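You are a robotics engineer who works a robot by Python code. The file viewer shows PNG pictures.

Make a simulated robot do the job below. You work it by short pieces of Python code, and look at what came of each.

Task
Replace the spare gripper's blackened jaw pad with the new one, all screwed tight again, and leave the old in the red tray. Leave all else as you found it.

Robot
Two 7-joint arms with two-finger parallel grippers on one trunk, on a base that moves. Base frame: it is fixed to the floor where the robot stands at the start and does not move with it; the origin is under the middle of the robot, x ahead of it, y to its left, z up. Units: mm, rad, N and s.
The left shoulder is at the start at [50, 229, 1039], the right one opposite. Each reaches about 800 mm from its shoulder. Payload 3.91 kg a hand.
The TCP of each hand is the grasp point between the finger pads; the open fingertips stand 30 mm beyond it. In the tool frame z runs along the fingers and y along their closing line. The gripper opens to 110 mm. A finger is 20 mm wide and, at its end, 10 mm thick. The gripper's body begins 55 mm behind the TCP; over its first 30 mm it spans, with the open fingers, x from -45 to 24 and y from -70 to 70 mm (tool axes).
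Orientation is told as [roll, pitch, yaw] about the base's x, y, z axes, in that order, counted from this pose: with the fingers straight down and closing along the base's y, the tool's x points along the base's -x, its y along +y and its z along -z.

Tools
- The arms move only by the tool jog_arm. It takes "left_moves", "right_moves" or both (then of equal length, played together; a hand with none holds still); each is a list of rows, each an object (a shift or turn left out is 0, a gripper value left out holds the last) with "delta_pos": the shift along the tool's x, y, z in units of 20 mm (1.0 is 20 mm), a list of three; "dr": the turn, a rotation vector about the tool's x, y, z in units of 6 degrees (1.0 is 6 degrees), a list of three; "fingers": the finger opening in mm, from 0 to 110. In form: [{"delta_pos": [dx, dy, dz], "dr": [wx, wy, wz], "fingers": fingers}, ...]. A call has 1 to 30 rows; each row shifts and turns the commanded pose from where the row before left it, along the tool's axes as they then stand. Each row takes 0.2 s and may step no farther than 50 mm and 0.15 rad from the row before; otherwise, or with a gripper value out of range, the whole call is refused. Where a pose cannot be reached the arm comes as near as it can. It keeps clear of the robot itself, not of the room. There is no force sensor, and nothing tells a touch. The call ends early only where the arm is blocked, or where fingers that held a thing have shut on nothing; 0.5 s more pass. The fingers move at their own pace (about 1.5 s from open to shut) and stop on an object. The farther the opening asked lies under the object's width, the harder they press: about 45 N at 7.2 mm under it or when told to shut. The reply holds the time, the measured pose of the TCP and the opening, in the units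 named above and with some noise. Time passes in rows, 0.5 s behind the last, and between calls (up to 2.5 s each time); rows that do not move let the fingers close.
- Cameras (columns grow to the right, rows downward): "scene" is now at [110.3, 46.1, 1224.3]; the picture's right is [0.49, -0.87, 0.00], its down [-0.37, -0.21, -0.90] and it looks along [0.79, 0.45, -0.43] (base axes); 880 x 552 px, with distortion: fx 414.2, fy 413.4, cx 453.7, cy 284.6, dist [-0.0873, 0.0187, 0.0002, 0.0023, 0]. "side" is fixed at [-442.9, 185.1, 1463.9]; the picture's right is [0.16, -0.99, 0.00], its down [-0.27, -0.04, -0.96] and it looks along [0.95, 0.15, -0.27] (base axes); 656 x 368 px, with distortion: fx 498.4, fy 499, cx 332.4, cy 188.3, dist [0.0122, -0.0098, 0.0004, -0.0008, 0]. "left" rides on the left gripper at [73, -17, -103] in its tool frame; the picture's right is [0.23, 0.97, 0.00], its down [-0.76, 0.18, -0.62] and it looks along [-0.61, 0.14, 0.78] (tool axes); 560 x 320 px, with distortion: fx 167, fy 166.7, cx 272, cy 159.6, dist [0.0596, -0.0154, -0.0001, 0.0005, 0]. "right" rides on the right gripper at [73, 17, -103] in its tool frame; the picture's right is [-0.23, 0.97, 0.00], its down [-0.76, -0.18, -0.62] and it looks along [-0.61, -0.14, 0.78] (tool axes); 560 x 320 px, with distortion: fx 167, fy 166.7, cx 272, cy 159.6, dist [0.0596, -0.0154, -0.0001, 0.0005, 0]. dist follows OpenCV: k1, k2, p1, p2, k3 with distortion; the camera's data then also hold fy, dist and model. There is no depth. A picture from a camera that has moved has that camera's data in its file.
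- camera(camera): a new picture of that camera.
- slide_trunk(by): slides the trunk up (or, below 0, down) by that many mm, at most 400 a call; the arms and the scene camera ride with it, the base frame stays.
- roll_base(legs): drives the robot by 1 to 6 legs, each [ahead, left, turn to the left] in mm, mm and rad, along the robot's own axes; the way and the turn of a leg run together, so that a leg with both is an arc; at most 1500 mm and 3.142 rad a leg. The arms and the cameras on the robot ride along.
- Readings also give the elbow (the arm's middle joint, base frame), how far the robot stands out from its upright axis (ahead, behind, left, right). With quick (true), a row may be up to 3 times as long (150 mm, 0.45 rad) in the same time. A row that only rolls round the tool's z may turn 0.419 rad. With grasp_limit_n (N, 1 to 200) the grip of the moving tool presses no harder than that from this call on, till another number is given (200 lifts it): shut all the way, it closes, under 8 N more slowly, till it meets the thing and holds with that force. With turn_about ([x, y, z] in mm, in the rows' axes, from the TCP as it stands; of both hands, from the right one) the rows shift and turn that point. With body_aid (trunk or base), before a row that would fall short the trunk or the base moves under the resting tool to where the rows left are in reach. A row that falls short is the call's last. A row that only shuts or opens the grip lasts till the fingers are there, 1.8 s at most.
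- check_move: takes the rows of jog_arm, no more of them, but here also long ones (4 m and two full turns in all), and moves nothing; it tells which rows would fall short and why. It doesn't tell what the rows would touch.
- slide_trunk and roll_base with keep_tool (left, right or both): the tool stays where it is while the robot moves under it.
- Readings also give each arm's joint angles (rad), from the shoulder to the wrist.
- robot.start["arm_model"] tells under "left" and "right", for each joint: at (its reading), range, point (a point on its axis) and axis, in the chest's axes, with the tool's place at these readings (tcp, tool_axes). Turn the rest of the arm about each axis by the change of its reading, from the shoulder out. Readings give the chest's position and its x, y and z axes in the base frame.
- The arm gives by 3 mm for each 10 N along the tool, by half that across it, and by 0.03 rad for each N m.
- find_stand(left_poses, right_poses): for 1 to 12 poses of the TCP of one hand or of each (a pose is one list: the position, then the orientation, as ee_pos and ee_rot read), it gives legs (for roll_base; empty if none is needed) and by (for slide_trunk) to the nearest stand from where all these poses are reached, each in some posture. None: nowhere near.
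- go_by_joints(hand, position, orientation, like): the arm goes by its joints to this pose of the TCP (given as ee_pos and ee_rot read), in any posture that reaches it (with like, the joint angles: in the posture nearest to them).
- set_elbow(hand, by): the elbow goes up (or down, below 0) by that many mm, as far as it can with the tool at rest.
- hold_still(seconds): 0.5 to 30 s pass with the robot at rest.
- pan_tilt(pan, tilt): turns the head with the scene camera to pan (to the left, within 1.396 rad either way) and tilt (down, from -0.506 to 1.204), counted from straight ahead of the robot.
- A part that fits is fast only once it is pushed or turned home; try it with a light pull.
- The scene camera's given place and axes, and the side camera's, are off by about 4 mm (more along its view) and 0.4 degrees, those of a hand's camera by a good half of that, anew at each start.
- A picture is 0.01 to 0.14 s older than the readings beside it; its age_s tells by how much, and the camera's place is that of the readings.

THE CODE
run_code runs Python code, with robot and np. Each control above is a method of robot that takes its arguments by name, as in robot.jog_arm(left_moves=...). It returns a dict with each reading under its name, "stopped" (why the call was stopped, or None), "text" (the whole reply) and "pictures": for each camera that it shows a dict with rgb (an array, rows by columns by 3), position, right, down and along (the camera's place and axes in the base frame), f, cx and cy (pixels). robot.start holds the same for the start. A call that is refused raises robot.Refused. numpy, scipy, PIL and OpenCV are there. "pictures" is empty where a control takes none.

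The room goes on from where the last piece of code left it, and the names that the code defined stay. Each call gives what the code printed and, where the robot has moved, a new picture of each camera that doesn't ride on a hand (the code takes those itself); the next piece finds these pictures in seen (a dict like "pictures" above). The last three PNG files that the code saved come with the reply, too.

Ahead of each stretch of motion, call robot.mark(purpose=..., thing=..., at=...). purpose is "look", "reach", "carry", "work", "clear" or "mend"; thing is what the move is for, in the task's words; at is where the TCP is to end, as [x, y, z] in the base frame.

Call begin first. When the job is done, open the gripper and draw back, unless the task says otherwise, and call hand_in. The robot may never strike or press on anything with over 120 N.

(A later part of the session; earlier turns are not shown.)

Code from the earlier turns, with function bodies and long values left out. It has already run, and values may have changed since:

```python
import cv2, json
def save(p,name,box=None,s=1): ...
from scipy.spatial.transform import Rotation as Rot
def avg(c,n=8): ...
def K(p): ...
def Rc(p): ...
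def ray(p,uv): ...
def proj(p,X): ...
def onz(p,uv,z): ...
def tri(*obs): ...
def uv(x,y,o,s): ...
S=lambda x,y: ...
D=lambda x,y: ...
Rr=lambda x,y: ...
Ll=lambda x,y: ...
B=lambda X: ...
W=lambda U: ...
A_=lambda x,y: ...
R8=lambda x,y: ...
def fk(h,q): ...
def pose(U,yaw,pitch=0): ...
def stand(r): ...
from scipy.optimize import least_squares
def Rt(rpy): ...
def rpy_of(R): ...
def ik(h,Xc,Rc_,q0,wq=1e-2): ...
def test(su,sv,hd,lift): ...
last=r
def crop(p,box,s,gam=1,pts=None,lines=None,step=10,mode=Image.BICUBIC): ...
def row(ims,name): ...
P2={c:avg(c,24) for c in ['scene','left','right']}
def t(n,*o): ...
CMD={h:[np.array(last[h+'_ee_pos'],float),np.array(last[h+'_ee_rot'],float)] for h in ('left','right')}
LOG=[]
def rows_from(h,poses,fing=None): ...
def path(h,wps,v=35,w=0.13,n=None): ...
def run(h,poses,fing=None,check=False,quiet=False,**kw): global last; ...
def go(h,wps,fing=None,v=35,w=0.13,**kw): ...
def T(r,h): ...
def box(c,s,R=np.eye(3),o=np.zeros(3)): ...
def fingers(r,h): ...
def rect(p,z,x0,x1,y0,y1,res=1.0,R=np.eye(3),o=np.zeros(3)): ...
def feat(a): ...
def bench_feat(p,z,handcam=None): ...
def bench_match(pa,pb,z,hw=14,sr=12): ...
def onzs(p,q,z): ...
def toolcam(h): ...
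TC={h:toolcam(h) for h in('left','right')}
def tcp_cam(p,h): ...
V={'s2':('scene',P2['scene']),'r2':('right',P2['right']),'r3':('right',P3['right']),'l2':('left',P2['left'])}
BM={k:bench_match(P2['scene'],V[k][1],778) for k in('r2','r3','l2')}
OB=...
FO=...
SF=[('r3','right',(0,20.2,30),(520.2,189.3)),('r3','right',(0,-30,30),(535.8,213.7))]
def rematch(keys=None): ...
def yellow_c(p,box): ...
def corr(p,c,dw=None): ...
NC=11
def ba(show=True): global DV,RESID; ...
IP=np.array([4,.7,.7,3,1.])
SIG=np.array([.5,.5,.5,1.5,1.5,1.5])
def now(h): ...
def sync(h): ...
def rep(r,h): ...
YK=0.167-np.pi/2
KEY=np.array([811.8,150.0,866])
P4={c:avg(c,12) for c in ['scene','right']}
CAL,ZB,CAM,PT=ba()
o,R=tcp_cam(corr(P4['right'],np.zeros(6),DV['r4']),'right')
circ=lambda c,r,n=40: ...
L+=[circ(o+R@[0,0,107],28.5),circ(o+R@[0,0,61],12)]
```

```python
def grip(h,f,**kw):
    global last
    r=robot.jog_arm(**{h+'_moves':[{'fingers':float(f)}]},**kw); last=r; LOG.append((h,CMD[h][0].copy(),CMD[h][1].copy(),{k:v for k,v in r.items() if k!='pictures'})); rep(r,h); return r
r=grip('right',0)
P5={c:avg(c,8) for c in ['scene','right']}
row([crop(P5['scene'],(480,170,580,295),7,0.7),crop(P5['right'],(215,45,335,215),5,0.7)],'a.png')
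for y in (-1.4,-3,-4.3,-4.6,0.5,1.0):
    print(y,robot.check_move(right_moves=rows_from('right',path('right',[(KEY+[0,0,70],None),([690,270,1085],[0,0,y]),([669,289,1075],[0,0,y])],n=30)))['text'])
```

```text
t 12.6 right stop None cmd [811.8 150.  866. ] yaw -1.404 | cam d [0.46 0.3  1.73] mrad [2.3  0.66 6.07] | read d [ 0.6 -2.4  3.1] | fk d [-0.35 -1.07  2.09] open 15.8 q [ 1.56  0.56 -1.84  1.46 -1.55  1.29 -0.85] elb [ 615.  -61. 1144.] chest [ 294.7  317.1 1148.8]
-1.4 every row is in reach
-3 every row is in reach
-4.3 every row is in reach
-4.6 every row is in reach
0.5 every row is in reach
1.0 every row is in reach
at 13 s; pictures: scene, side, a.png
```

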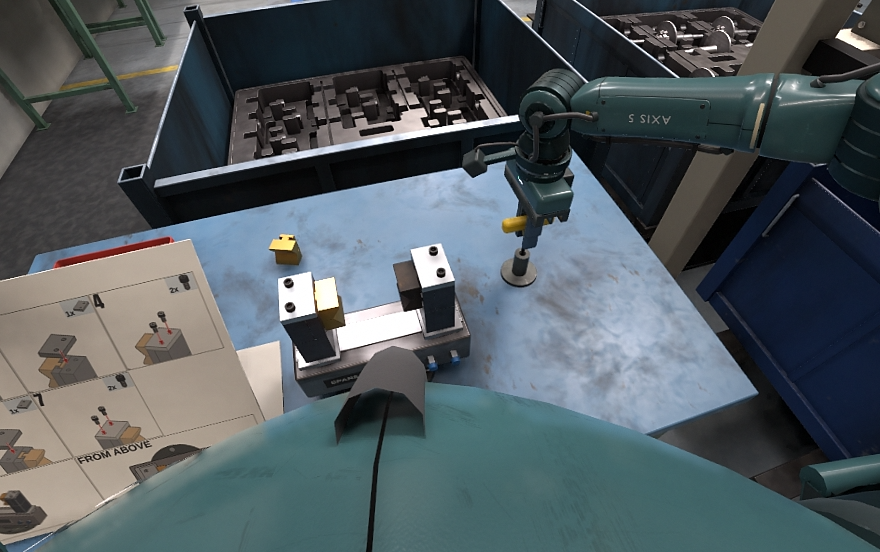

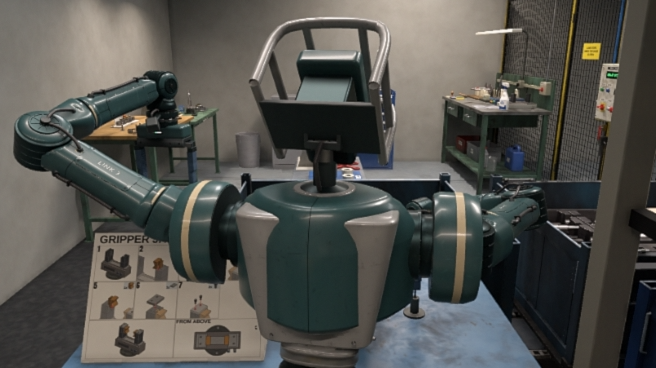

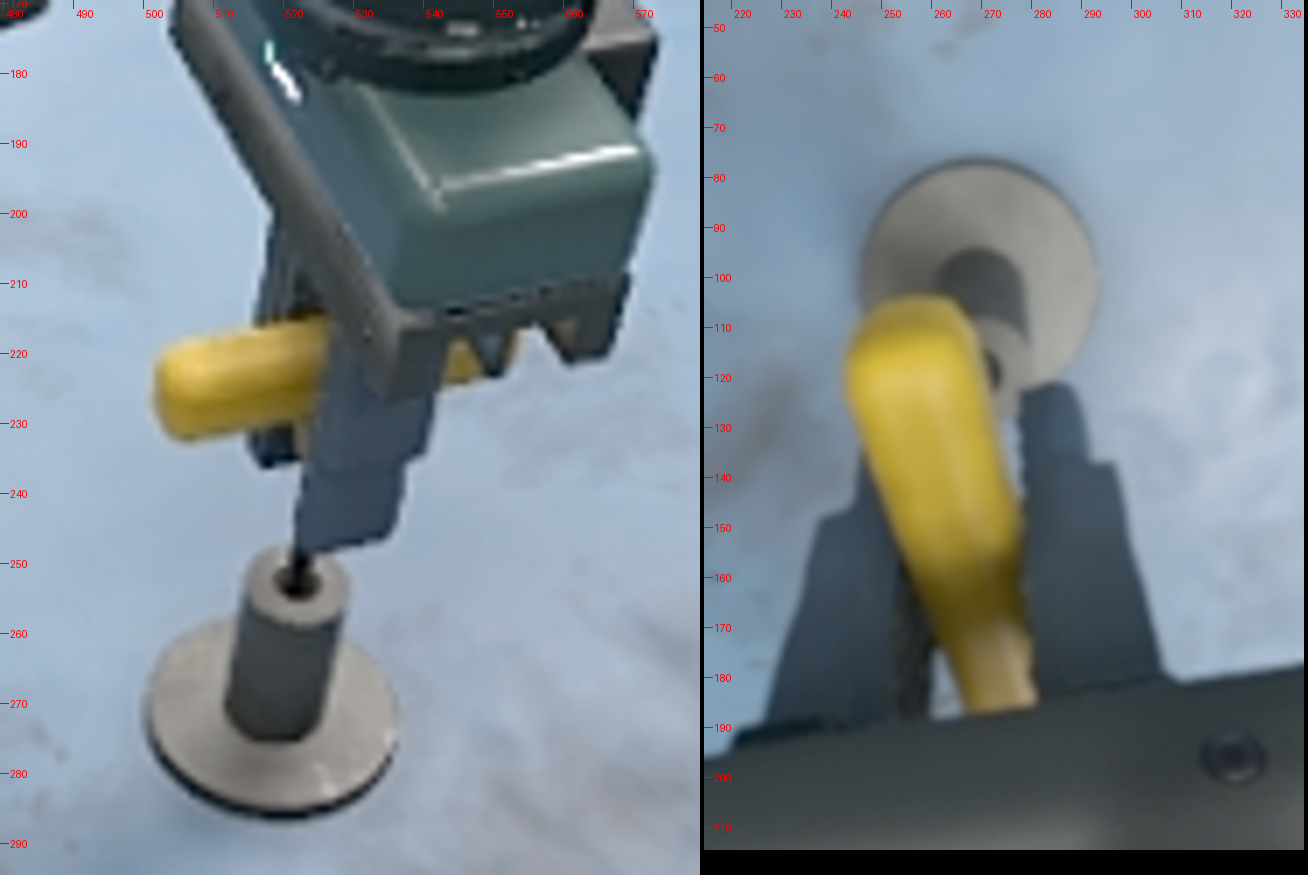

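```python
KEYPOSE=[CMD['right'][0].copy(),CMD['right'][1].copy()]; KEYQ=last['right_joint angles']
robot.mark(purpose='carry',thing='hex key to the near screw',at=[669,289,1078])
go('right',[(KEY+[0,0,55],None),(KEY+[0,0,75],None),([790,170,1040],[0,0,-2.4]),([720,240,1095],[0,0,-3.6]),([669,289,1078],[0,0,-4.4])],v=30)
P6={c:avg(c,24) for c in ['scene','right','left']}
row([crop(P6['scene'],(400,190,480,300),9,0.7),crop(P6['right'],(225,60,325,170),9,0.7)],'a.png')
save(P6['right'],'b.png',None,2.5)
```

```text
t 19.1 right stop None cmd [ 682.74  275.95 1086.39] yaw -4.190 | cam d [-0.25 -1.45  0.35] mrad [-1.12 -3.78  1.51] | read d [-1.24 -1.65  2.81] | fk d [-1.29 -2.61  1.43] open 15.7 q [ 2.18  0.37 -1.85  1.81 -1.02  1.42  2.35] elb [ 586.   -8. 1318.] chest [ 294.7  317.1 1148.3]
t 20.1 right stop None cmd [ 669.  289. 1078.] yaw -4.400 | cam d [ 0.53 -0.33  1.84] mrad [-1.95 -2.59  3.68] | read d [ 0.1 -0.3  2.8] | fk d [-0.19 -1.72  1.51] open 15.7 q [ 2.22  0.33 -1.89  1.84 -0.99  1.35  2.59] elb [ 587.    4. 1326.] chest [ 294.6  317.1 1148.8]
at 20 s; pictures: scene, side, a.png, b.png
```

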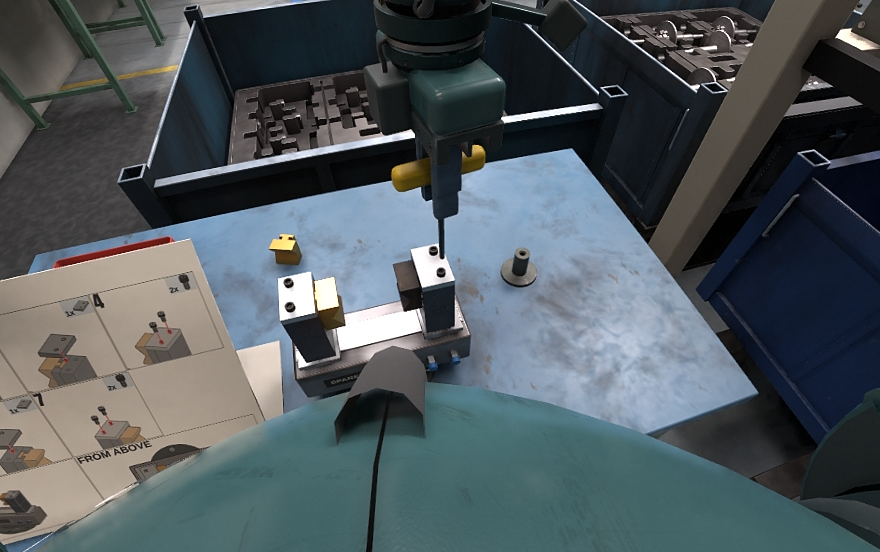

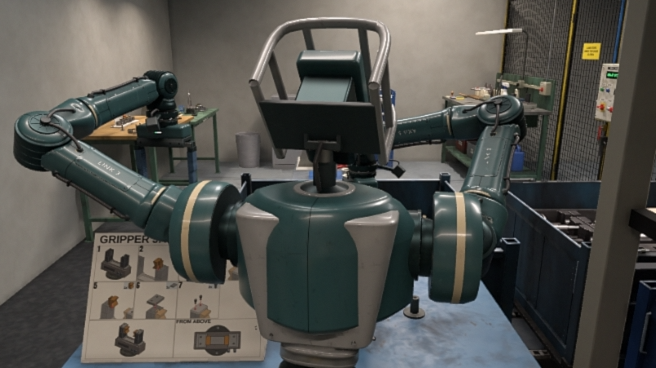

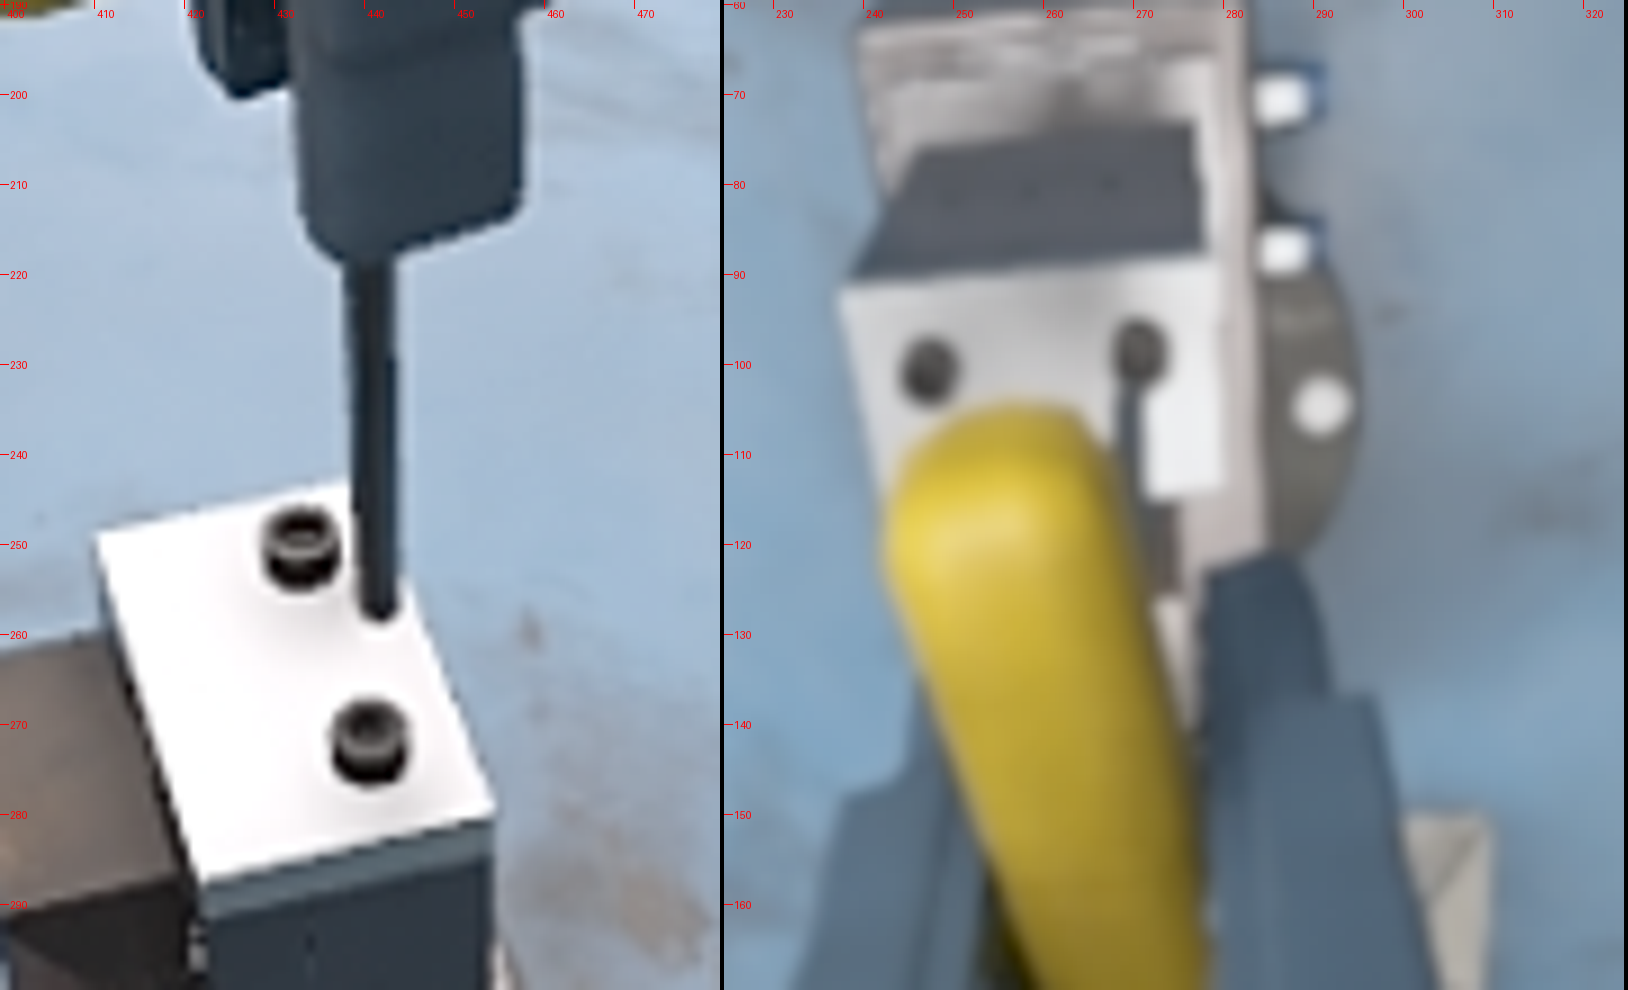

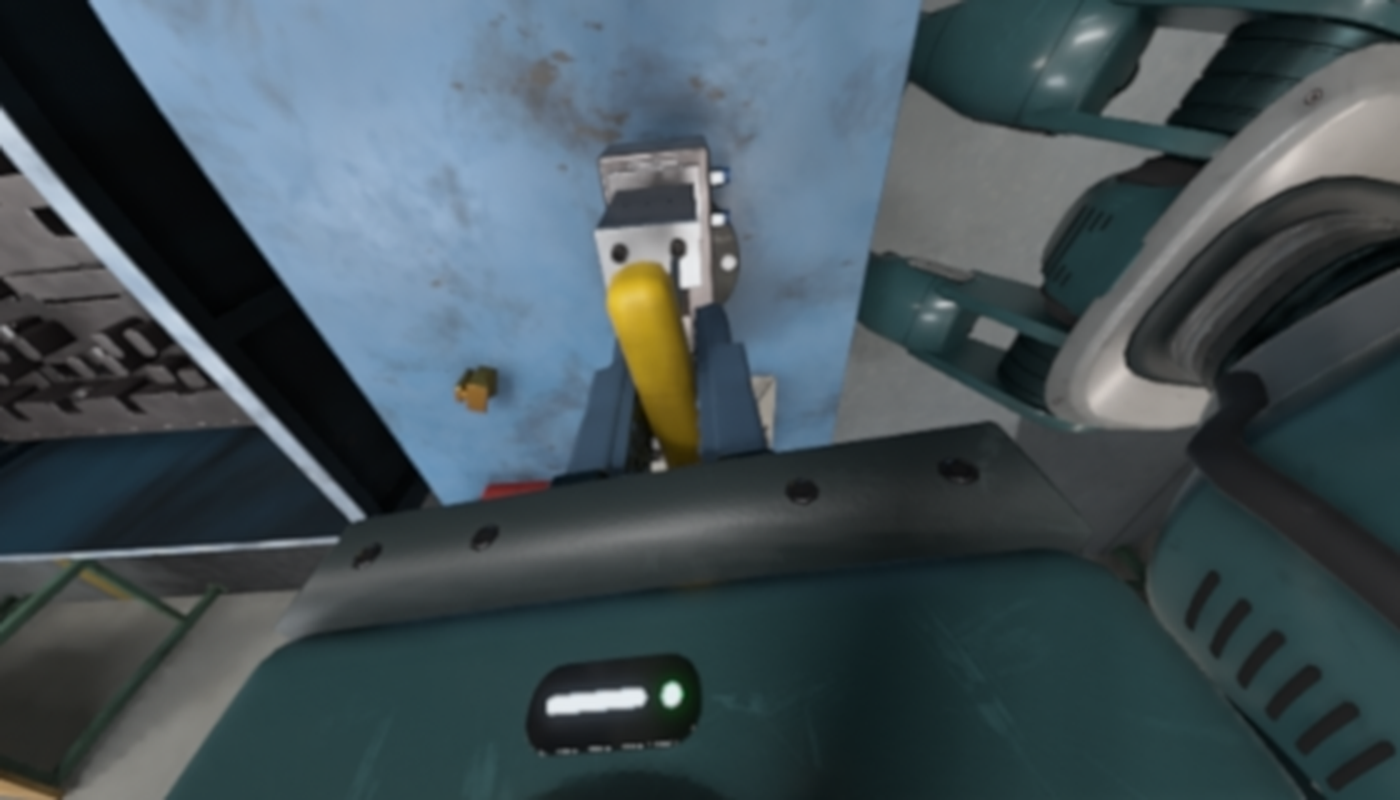

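```python
def gray(p): return p['rgb'].astype(np.float32).mean(2)
def blob(p,c,r=6,s=8):
    g=gray(p);x0,y0=int(c[0]-r-1),int(c[1]-r-1);n=2*int(r)+4
    a=cv2.resize(g[y0:y0+n,x0:x0+n],None,fx=s,fy=s,interpolation=cv2.INTER_CUBIC)
    Y,X=np.mgrid[:n*s,:n*s];X=(X+.5)/s-.5+x0;Y=(Y+.5)/s-.5+y0;d=np.hypot(X-c[0],Y-c[1])
    lo=np.median(a[d<r*0.45]);hi=np.median(a[(d>r-0.7)&(d<r)]);m=(a<(lo+hi)/2)&(d<r)
    from scipy.ndimage import binary_fill_holes
    m=binary_fill_holes(m)
    return np.array([X[m].mean(),Y[m].mean()]),np.array([np.ptp(X[m]),np.ptp(Y[m])])
def edges(prof,x0):
    i=int(np.argmin(prof));lo=prof[i];out=[]
    for sgn,hi in((-1,prof[0]),(1,prof[-1])):
        j=i;m=(lo+hi)/2
        while prof[j+sgn]<m:j+=sgn
        out.append(x0+j+sgn*(m-prof[j])/(prof[j+sgn]-prof[j]))
    return np.array([np.mean(out),out[1]-out[0]])
g=gray(P6['scene'])
for y in (222,228,234,240,255,256): print(y,edges(g[y,436:447] if y<250 else g[y,438:446],436 if y<250 else 438))
print(g[252:263,438:446].round())
print(blob(P6['scene'],(440.3,272),6.5),blob(P6['scene'],(432.7,250.5),5.5),blob(P2['scene'],(440.3,272),6.5),blob(P2['scene'],(432.7,250.5),5.8))
g=gray(P6['right']);print(g[93:112,265:276].round())
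print(blob(P6['right'],(247.4,101),5))
print(P6['scene']['position'],P6['scene']['along'].tolist())
```

```text
222 [440.59   5.77]
228 [440.7    5.46]
234 [441.05   5.27]
240 [441.09   5.18]
255 [441.37   4.59]
256 [441.56   4.67]
[[225. 100.  23.  21.  29.  38. 105. 167.]
 [235. 135.  36.  20.  30.  37. 111. 167.]
 [221. 127.  34.  19.  28.  36. 146. 184.]
 [207. 119.  35.  19.  28.  32. 156. 210.]
 [204. 133.  37.  19.  24.  25. 143. 241.]
 [213. 171.  39.  11.  16.  19. 138. 251.]
 [220. 210. 105.  38.   9.  79. 205. 253.]
 [224. 232. 220. 188. 162. 214. 253. 250.]
 [229. 235. 250. 255. 255. 254. 248. 245.]
 [236. 237. 244. 248. 248. 247. 245. 243.]
 [241. 242. 244. 247. 247. 247. 246. 245.]]
(array([440.64, 272.24]), array([ 8.88, 10.12])) (array([433.03, 250.64]), array([8.5 , 9.38])) (array([440.17, 272.31]), array([9.12, 9.88])) (array([432.51, 250.73]), array([8.5 , 9.38]))
[[145. 149. 153. 161. 171. 183. 192. 199. 206. 211. 215.]
 [147. 150. 154. 158. 160. 165. 175. 187. 201. 210. 214.]
 [151. 154. 154. 144. 123. 108. 115. 142. 177. 203. 214.]
 [155. 157. 152. 121.  82.  59.  58.  80. 127. 180. 211.]
 [160. 161. 146. 101.  65.  61.  58.  58.  89. 155. 206.]
 [164. 163. 142.  90.  57.  58.  59.  58.  76. 139. 201.]
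 [169. 165. 140.  87.  50.  53.  57.  56.  73. 137. 201.]
 [173. 169. 143.  88.  46.  47.  51.  49.  75. 143. 205.]
 [177. 176. 156. 102.  52.  43.  46.  55.  95. 159. 212.]
 [181. 183. 171. 122.  71.  54.  62.  95. 146. 195. 223.]
 [184. 186. 175. 127.  76.  62.  91. 150. 198. 223. 230.]
 [184. 188. 173. 119.  70.  65. 118. 192. 225. 232. 231.]
 [176. 188. 171. 111.  65.  65. 127. 205. 232. 232. 232.]
 [158. 183. 171. 110.  63.  66. 127. 205. 231. 232. 232.]
 [131. 165. 164. 109.  63.  65. 124. 201. 230. 233. 232.]
 [104. 134. 143. 100.  62.  64. 119. 195. 228. 233. 232.]
 [ 87.  99. 107.  81.  59.  63. 118. 192. 228. 233. 232.]
 [ 81.  80.  80.  68.  58.  62. 117. 192. 228. 233. 232.]
 [ 79.  75.  72.  67.  60.  61. 116. 192. 227. 232. 231.]]
(array([247.45, 100.9 ]), array([6.25, 7.38]))
[ 399.   309.3 1293.5] [0.6035, -0.0661, -0.7946]
at 20 s; pictures: none, as the robot has not moved
```

```python
V['r6']=('right',P6['right']);OB['sn']['r6']=(270.75,98.7);OB['sf']['r6']=(247.45,100.9)
OB['sn']['s2']=(440.17,272.31);OB['sf']['s2']=(432.51,250.73)
for n in('sn','sf','ln','lf'): OB[n]['r2']=tuple(blob(P2['right'],OB[n]['r2'],5.5 if n!='ln' else 6)[0])
for n in('ln','lf'): OB[n]['s2']=tuple(blob(P2['scene'],OB[n]['s2'],7)[0])
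SIG=np.array([.6,.6,.6,3,3,3])
rematch(['r6']);CAL,ZB,CAM,PT=ba()
def scam(p): return corr(p,CAL['scene'],DV['s2'])
s6=scam(P6['scene'])
o,R=tcp_cam(corr(P6['right'],np.zeros(6),DV['r6']),'right')
for vv in (102,103,104,105):
    X,e=tri((s6,(441.55,256.7)),(CAM['r6'],(269.57,vv)));print(vv,X,e,'in tool',R.T@(X-o),'rel screw',X-PT['sn'])
print(onz(s6,(440.64,272.24),PT['sn'][2]))
```

```text
{'r2': 86, 'r3': 41, 'l2': 33, 'r4': 34, 'r6': 32}
{'scene': array([ 2.18,  0.57, -2.93,  5.6 , -4.07, -4.22,  1.97,  0.06, -0.04, -0.52, -0.75]), 'right': array([ 1.8 , -1.38,  0.09, -2.13,  0.29,  0.11,  0.98, -0.44, -0.55,  2.96, -0.72]), 'left': array([-0.22, -0.43,  1.32,  0.58, -0.75,  1.32,  2.05,  0.25, -0.33,  0.09,  0.06])} z 756.9881038671222
{'s2': array([-0.05, -0.08,  0.02, -0.02,  1.31, -1.41]), 'r2': array([-0.07, -0.61, -0.67,  0.29,  1.36, -1.22]), 'r3': array([-0.44,  0.6 ,  0.63,  1.19, -0.89,  6.85]), 'l2': array([ 0.14, -0.04,  0.04,  0.42, -1.06,  0.39]), 'r4': array([ 0.69,  0.24, -0.38, -0.25,  1.92, -1.67]), 'r6': array([-0.2 , -0.11,  0.33, -1.68, -0.46, -3.83])}
{'sn': array([669.36, 289.05, 953.97]), 'sf': array([700.63, 294.6 , 954.02]), 'ln': array([642.69, 444.2 , 953.93]), 'lf': array([674.03, 449.63, 953.97]), 'ht': array([811.78, 150.62, 806.1 ])}
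{'prior': 0.62, 'r2': 0.6, 'r3': 1.17, 'l2': 0.6, 'r4': 1.85, 'r6': 0.68, 'sn': 0.06, 'sf': 0.29, 'ln': 0.12, 'lf': 0.13, 'ht': 0.73, 'fright': 1.31, 'fleft': 0.69, 'SF0': 0.32, 'SF1': 0.91, 'SF2': 1.01}
102 [671.27 286.55 976.36] [0.9, 0.9] in tool [  1.81  -0.78 103.69] rel screw [ 1.91 -2.5  22.39]
103 [670.99 287.03 977.07] [0.4, 0.4] in tool [  1.27  -0.65 102.97] rel screw [ 1.63 -2.03 23.11]
104 [670.7  287.5  977.81] [0.1, 0.1] in tool [  0.74  -0.52 102.24] rel screw [ 1.34 -1.55 23.84]
105 [670.41 287.96 978.55] [0.6, 0.6] in tool [  0.21  -0.39 101.5 ] rel screw [ 1.05 -1.09 24.58]
[669.73 289.   953.97]
at 20 s; pictures: none, as the robot has not moved
```

```python
robot.mark(purpose='reach',thing='near screw with the hex key',at=[667.8,290.5,1055])
go('right',[([667.8,290.5,1060],None)],v=12)
def look(n=10,name='a.png',sb=(410,225,470,295),hb=(235,75,305,130),lines=None):
    Q={c:avg(c,n) for c in ['scene','right']}
    row([crop(scam(Q['scene']),sb,12,0.6,lines=lines),crop(corr(Q['right'],CAL['right']),hb,12,0.7,lines=lines)],name);return Q
P7=look(24)
g=gray(P7['scene'])
for y in (236,240,256,258,260,262,264,265): print(y,edges(g[y,435:446] if y<250 else g[y,437:445],435 if y<250 else 437))
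print(blob(P7['scene'],(432.7,250.5),5.2))
g=gray(P7['right']);print(g[98:114,264:276].round())
```

```text
t 20.9 right stop None cmd [ 667.8  290.5 1060. ] yaw -4.400 | cam d [ 0.65 -2.94  1.22] mrad [-1.   -1.46  4.65] | read d [ 0.5 -1.   2.5] | fk d [-0.62 -2.99  2.11] open 15.7 q [ 2.2   0.32 -1.91  1.87 -1.03  1.31  2.61] elb [ 588.    6. 1320.] chest [ 294.7  317.  1148.8]
236 [440.84   5.21]
240 [441.06   5.33]
256 [441.1    4.76]
258 [441.19   4.57]
260 [441.27   4.4 ]
262 [441.37   4.18]
264 [441.35   4.22]
265 [441.34   4.22]
(array([433.  , 250.86]), array([8.25, 9.12]))
[[145. 143. 143. 143. 143. 144. 148. 160. 179. 197. 207. 213.]
 [145. 143. 142. 137. 125. 111. 104. 117. 151. 187. 207. 215.]
 [145. 144. 141. 123.  91.  65.  54.  62. 100. 155. 197. 215.]
 [146. 146. 137. 102.  62.  48.  48.  46.  60. 112. 174. 211.]
 [148. 147. 133.  89.  55.  55.  54.  50.  52.  90. 159. 209.]
 [149. 150. 133.  88.  60.  61.  56.  47.  47.  84. 152. 208.]
 [145. 150. 134.  88.  62.  61.  57.  47.  43.  86. 155. 209.]
 [130. 144. 136.  94.  64.  61.  58.  51.  51. 101. 169. 213.]
 [112. 133. 139. 108.  72.  60.  59.  57.  75. 132. 192. 220.]
 [ 99. 115. 133. 120.  83.  60.  60.  76. 123. 176. 214. 225.]
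 [ 92.  98. 115. 118.  86.  60.  62. 103. 170. 213. 227. 227.]
 [ 89.  87.  94.  98.  76.  59.  62. 114. 187. 224. 230. 228.]
 [ 87.  82.  80.  79.  67.  57.  62. 115. 189. 224. 230. 229.]
 [ 87.  80.  74.  71.  65.  59.  61. 114. 188. 225. 230. 230.]
 [ 91.  79.  72.  68.  66.  60.  60. 110. 184. 224. 231. 230.]
 [ 95.  81.  71.  67.  65.  61.  59. 103. 177. 222. 231. 230.]]
at 21 s; pictures: scene, side, a.png
```

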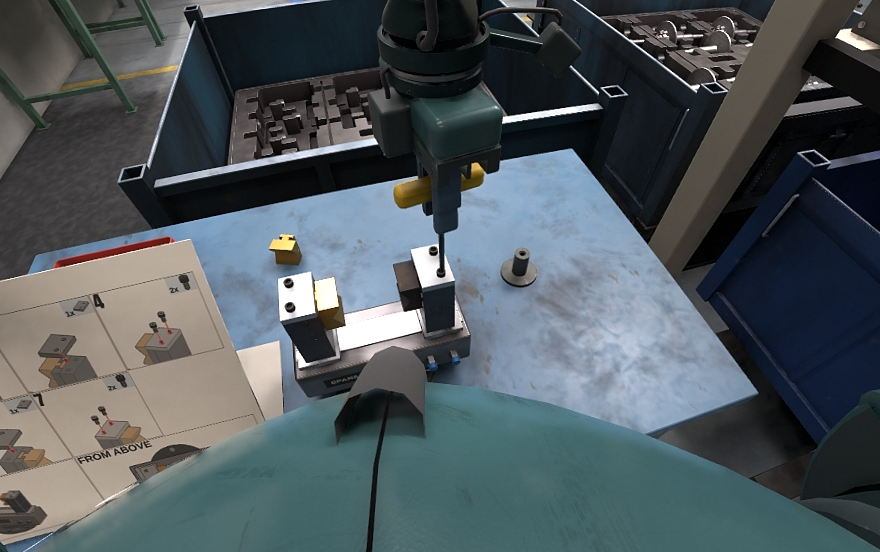

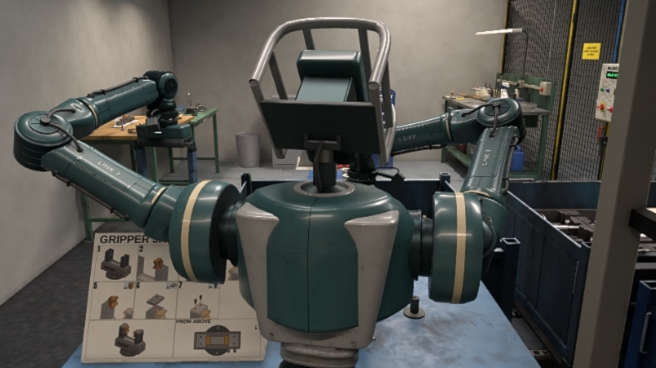

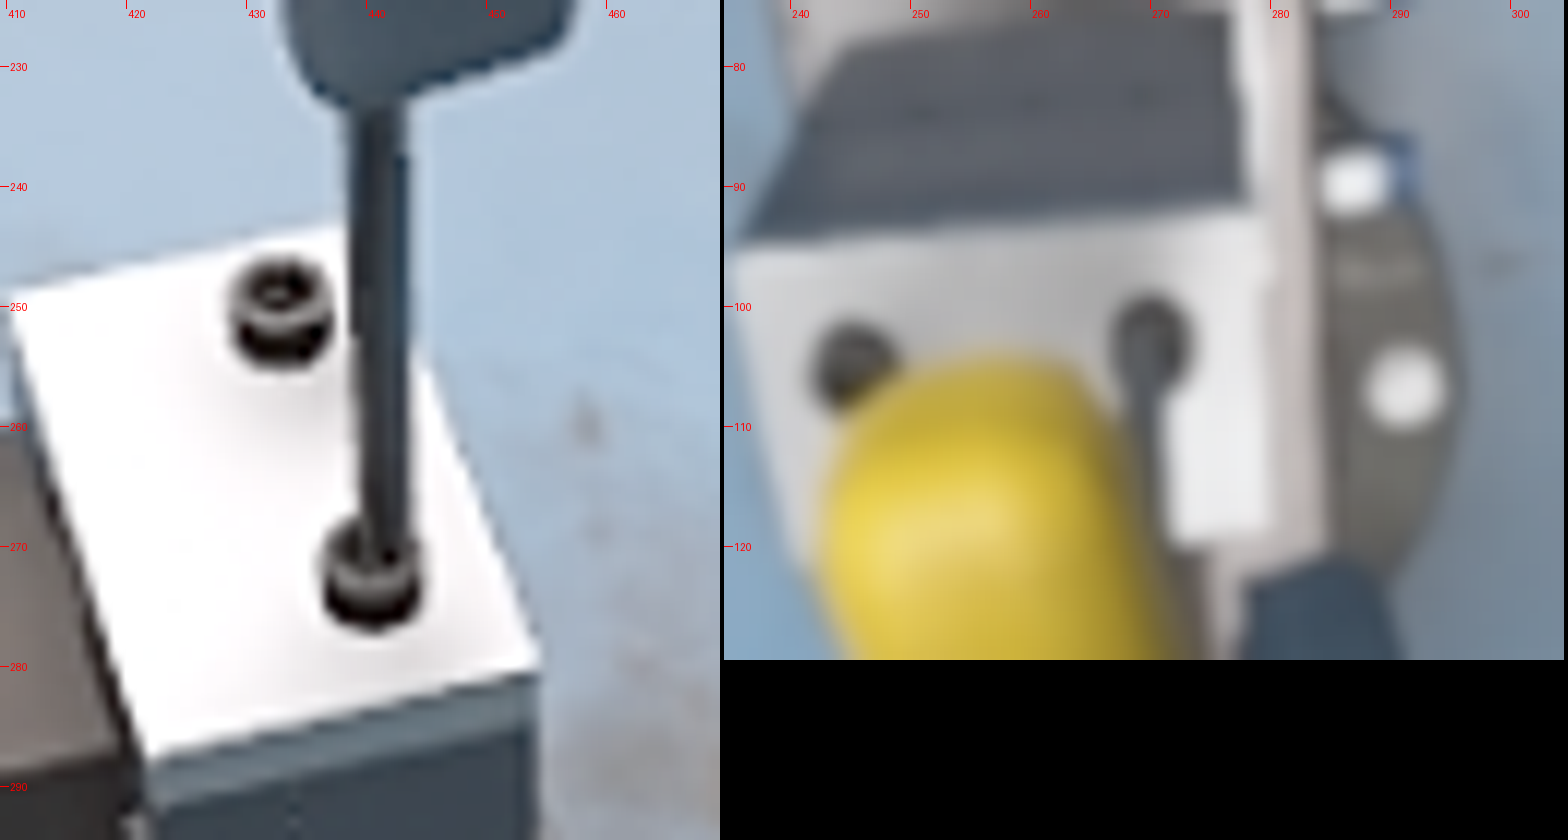

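```python
def shift(pa,pb,b,init=(0,0)):
    A=cv2.GaussianBlur(gray(pa),(0,0),0.7);Bq=cv2.GaussianBlur(gray(pb),(0,0),0.7)
    M=np.array([[1,0,b[0]+init[0]],[0,1,b[1]+init[1]]],np.float32)
    cc,M=cv2.findTransformECC(A[b[1]:b[3],b[0]:b[2]].copy(),Bq,M,cv2.MOTION_TRANSLATION,(3,100,1e-6),None,1)
    return M[:,2]-b[:2]
def step(h,ds,dyaw=0,**kw):
    p,e=CMD[h];ps=[]
    for d in ds:
        p=p+np.array(d[:3],float);e=e+np.array([0,0,d[3] if len(d)>3 else 0]);ps.append((p,e))
    return run(h,ps,**kw)
step('right',[(-0.55,0.8,-0.5),(0,0,-1),(0,0,-2),(0,0,-2)])
P8=look(16)
print('finger',shift(P7['scene'],P8['scene'],(428,212,462,240),(0,3)),'plate',shift(P7['scene'],P8['scene'],(400,278,460,300)),'hand',shift(P7['right'],P8['right'],(230,86,284,102),(0,1)))
g=gray(P8['scene'])
for y in (260,262,264,265): print(y,edges(g[y,437:445],437))
```

```text
t 22.0 right stop None cmd [ 667.25  291.3  1054.5 ] yaw -4.400 | cam d [ 0.27 -2.14  2.3 ] mrad [-1.01 -3.75  4.09] | read d [-0.65 -1.1   3.5 ] | fk d [ 0.12 -2.43  4.15] open 15.7 q [ 2.19  0.32 -1.92  1.87 -1.03  1.3   2.62] elb [ 588.    5. 1316.] chest [ 294.6  317.1 1148.8]
finger [-1.27  4.3 ] plate [ 0.04 -0.03] hand [-0.44 -0.23]
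260 [440.25   5.15]
262 [440.32   5.08]
264 [440.34   5.09]
265 [440.34   5.08]
at 22 s; pictures: scene, side, a.png
```

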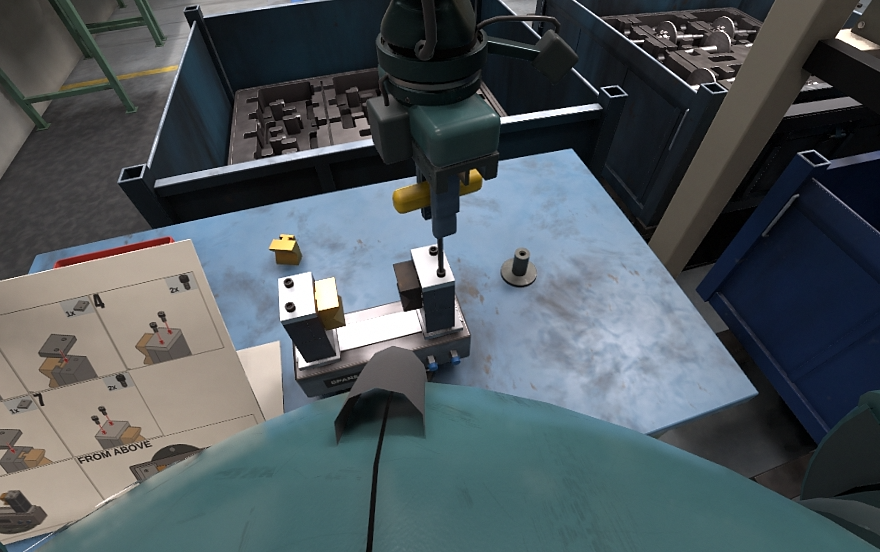

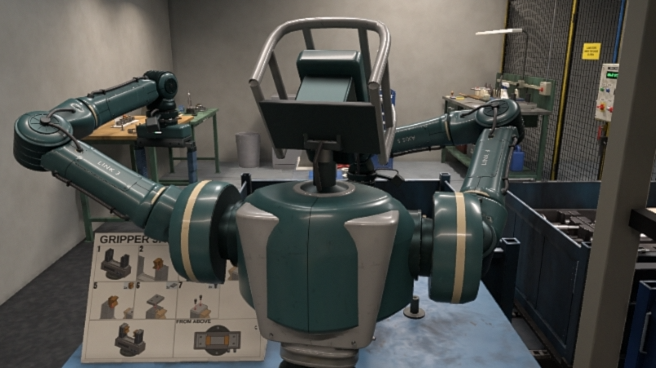

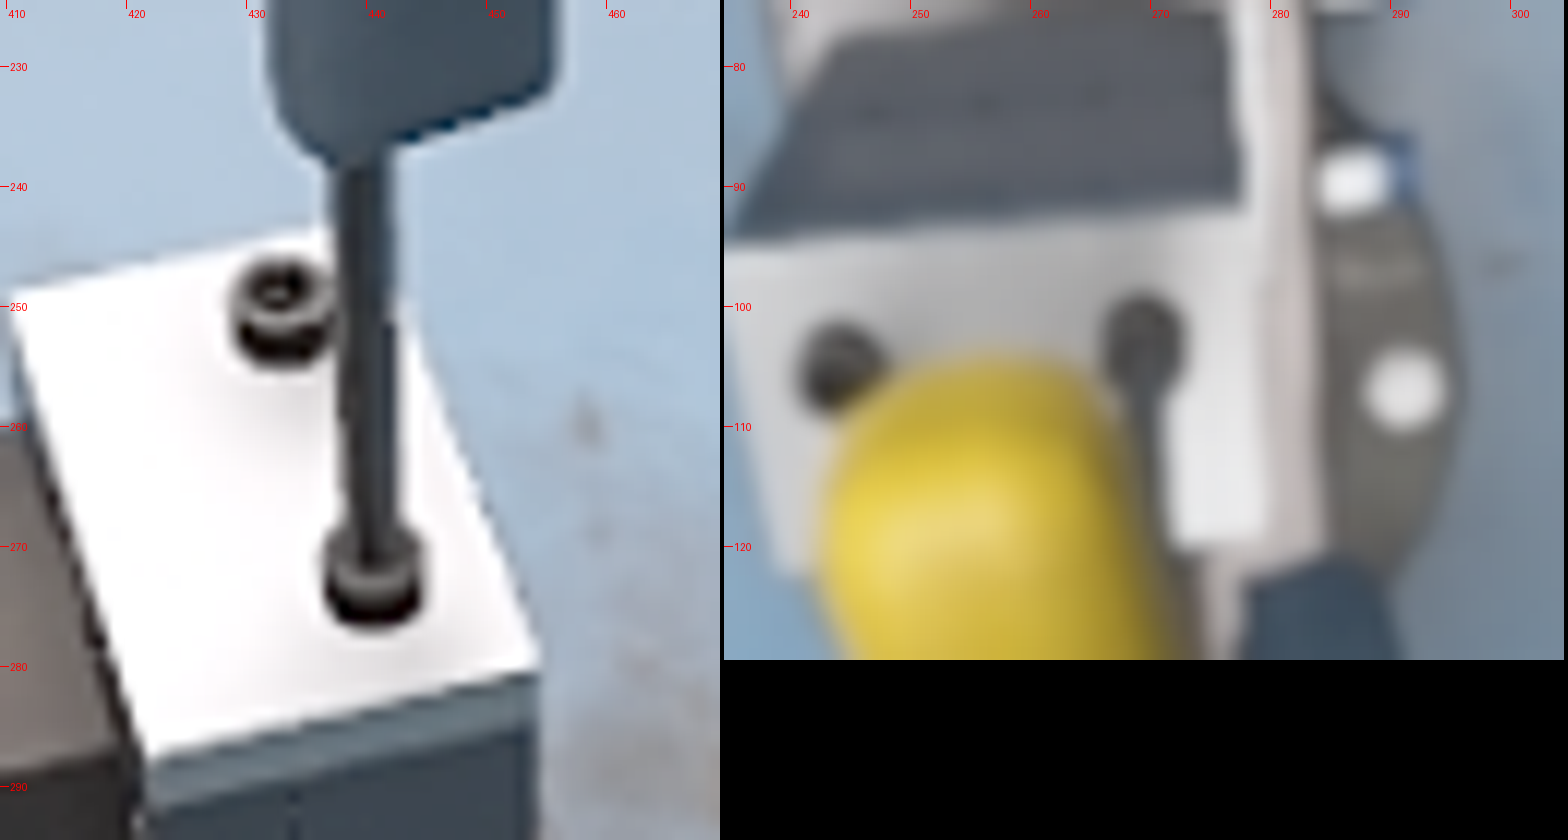

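```python
robot.mark(purpose='work',thing='near screw, unscrewing with the hex key',at=[667.3,291.3,1052])
step('right',[(0,0,-1.5),(0,0,-1.5)])
P9=look(16)
print('finger',shift(P8['scene'],P9['scene'],(428,216,462,244),(0,1)),'plate',shift(P8['scene'],P9['scene'],(400,278,460,300)),'hand',shift(P8['right'],P9['right'],(230,86,284,102),(0,0)),'handle',shift(P8['right'],P9['right'],(240,125,275,170)))
step('right',[(0,0,0,a) for a in (0.05,0.1,0.15,0.15,0.15,0.15,0.15,0.15,0.15)])
P10=look(16,'b.png')
print('plate',shift(P8['scene'],P10['scene'],(400,278,460,300)),'handle',shift(P8['right'],P10['right'],(250,125,275,170)))
```

```text
t 22.6 right stop None cmd [ 667.25  291.3  1051.5 ] yaw -4.400 | cam d [ 0.63 -2.34  6.31] mrad [-1.07 -1.38  4.01] | read d [ 0.65 -2.2   6.8 ] | fk d [-0.3  -2.49  5.51] open 15.7 q [ 2.19  0.32 -1.92  1.87 -1.03  1.3   2.62] elb [ 588.    5. 1316.] chest [ 294.1  317.  1149. ]
finger [-0.04  0.39] plate [-0.08 -0.09] hand [-0.07  0.29] handle [-0.01 -0.03]
t 24.8 right stop None cmd [ 667.25  291.3  1051.5 ] yaw -3.200 | cam d [ 0.23 -3.    6.87] mrad [-4.41  0.8   2.52] | read d [ 0.35 -2.7   5.9 ] | fk d [ 0.12 -3.1   6.19] open 15.7 q [ 2.04  0.36 -1.75  1.87 -1.16  1.44  1.49] elb [ 609.   -5. 1279.] chest [ 294.5  317.2 1148.8]
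plate [-0.19 -0.1 ] handle [ -0.58 -10.1 ]
at 25 s; pictures: scene, side, a.png, b.png
```

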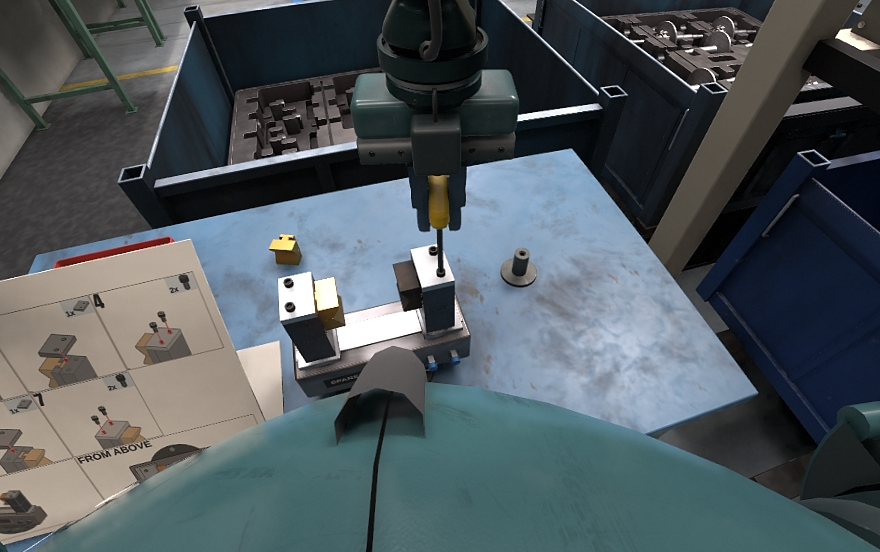

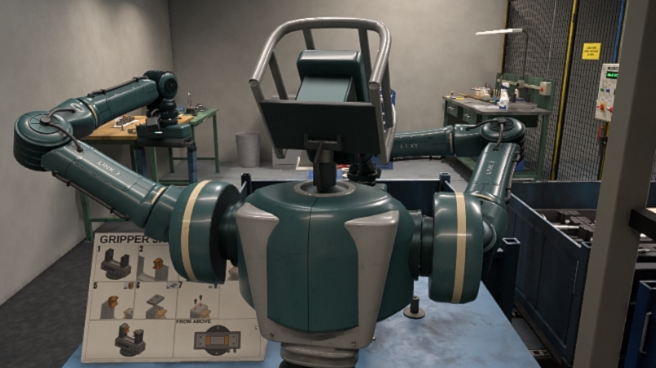

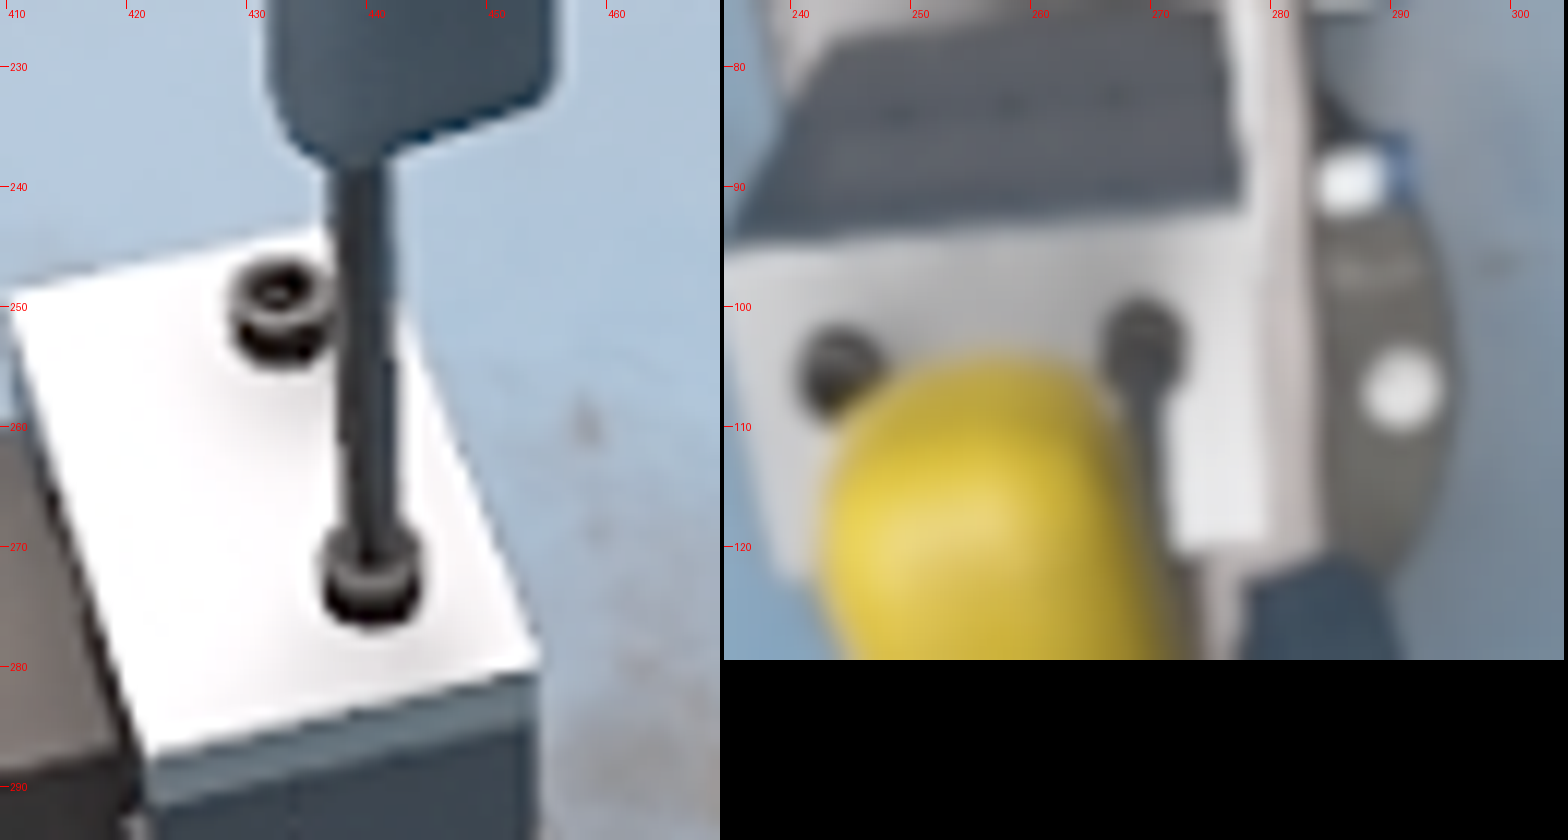

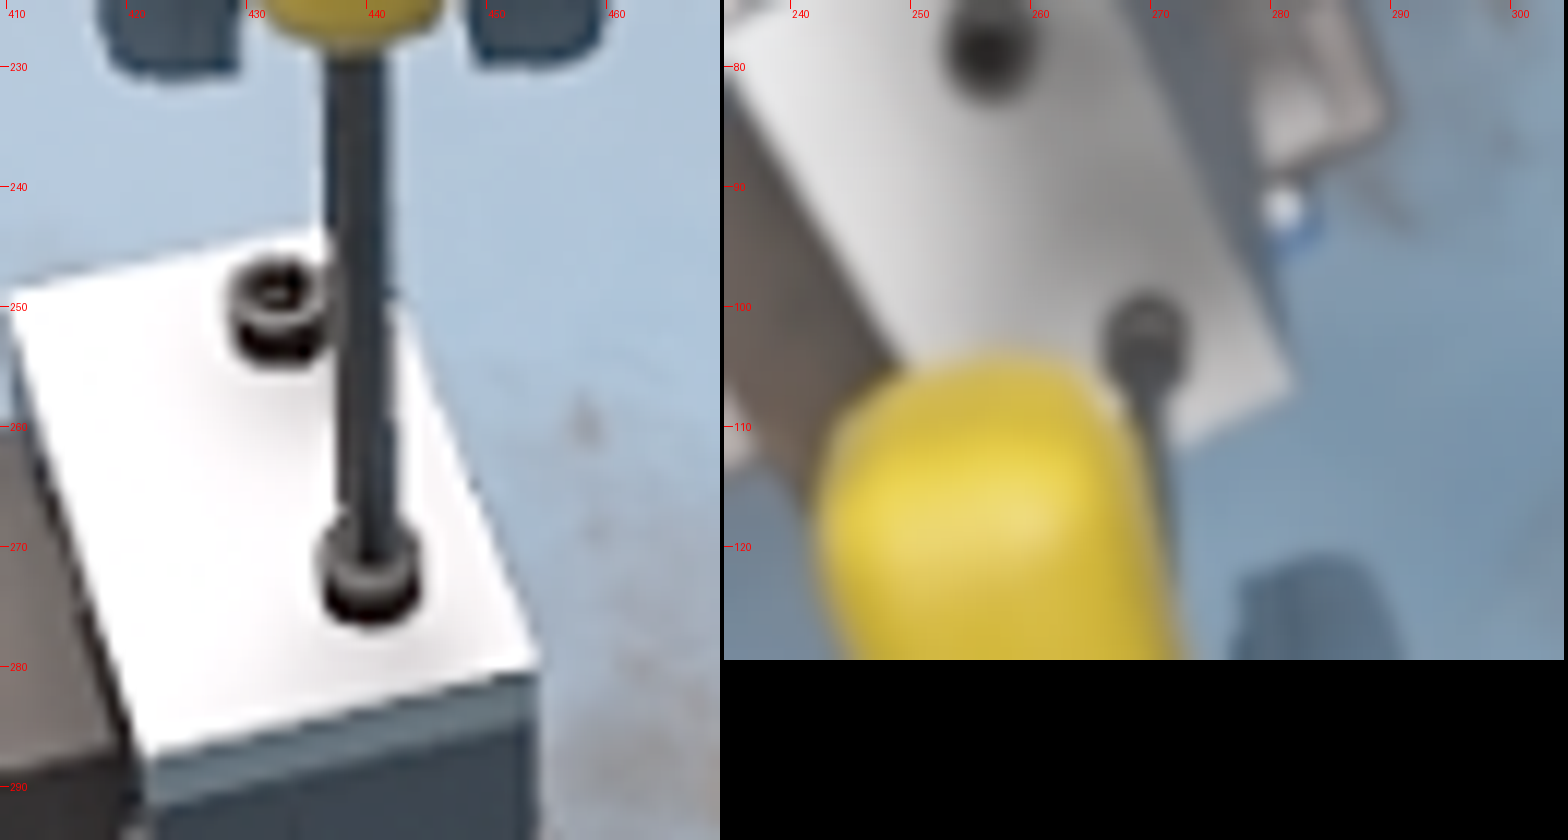

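```python
def turnrows(a,m=0.38):
    n=max(2,int(np.ceil(abs(a)/m+0.9)));w=np.ones(n);w[0]=w[-1]=0.5;return [(0,0,0,x) for x in w/w.sum()*a]
step('right',turnrows(5.236-1.2))
P11=look(16,'b.png')
def headshift(Pa,Pb,c=(440,272)):
    pl=shift(Pa['scene'],Pb['scene'],(400,280,460,300));hd=shift(Pa['scene'],Pb['scene'],(c[0]-7,c[1]+1,c[0]+8,c[1]+8));return hd-pl
print(headshift(P8,P9),headshift(P8,P10),headshift(P8,P11))
row([crop(p['scene'],(425,240,455,285),13,0.6) for p in(P6,P9,P10,P11)],'a.png')
```

```text
t 27.7 right stop None cmd [ 667.25  291.3  1051.5 ] yaw 0.836 | cam d [ 0.44 -3.08  6.07] mrad [-9.5  -4.41  0.49] | read d [ 0.85 -2.2   7.6 ] | fk d [-0.36 -2.94  6.35] open 15.7 q [ 1.74  0.36 -1.43  1.87 -1.37  1.73 -2.45] elb [ 636.   -6. 1202.] chest [ 294.2  317.  1148.5]
[-0.13 -0.01] [-0.1  -0.03] [-0.12 -0.36]
at 28 s; pictures: scene, side, b.png, a.png
```

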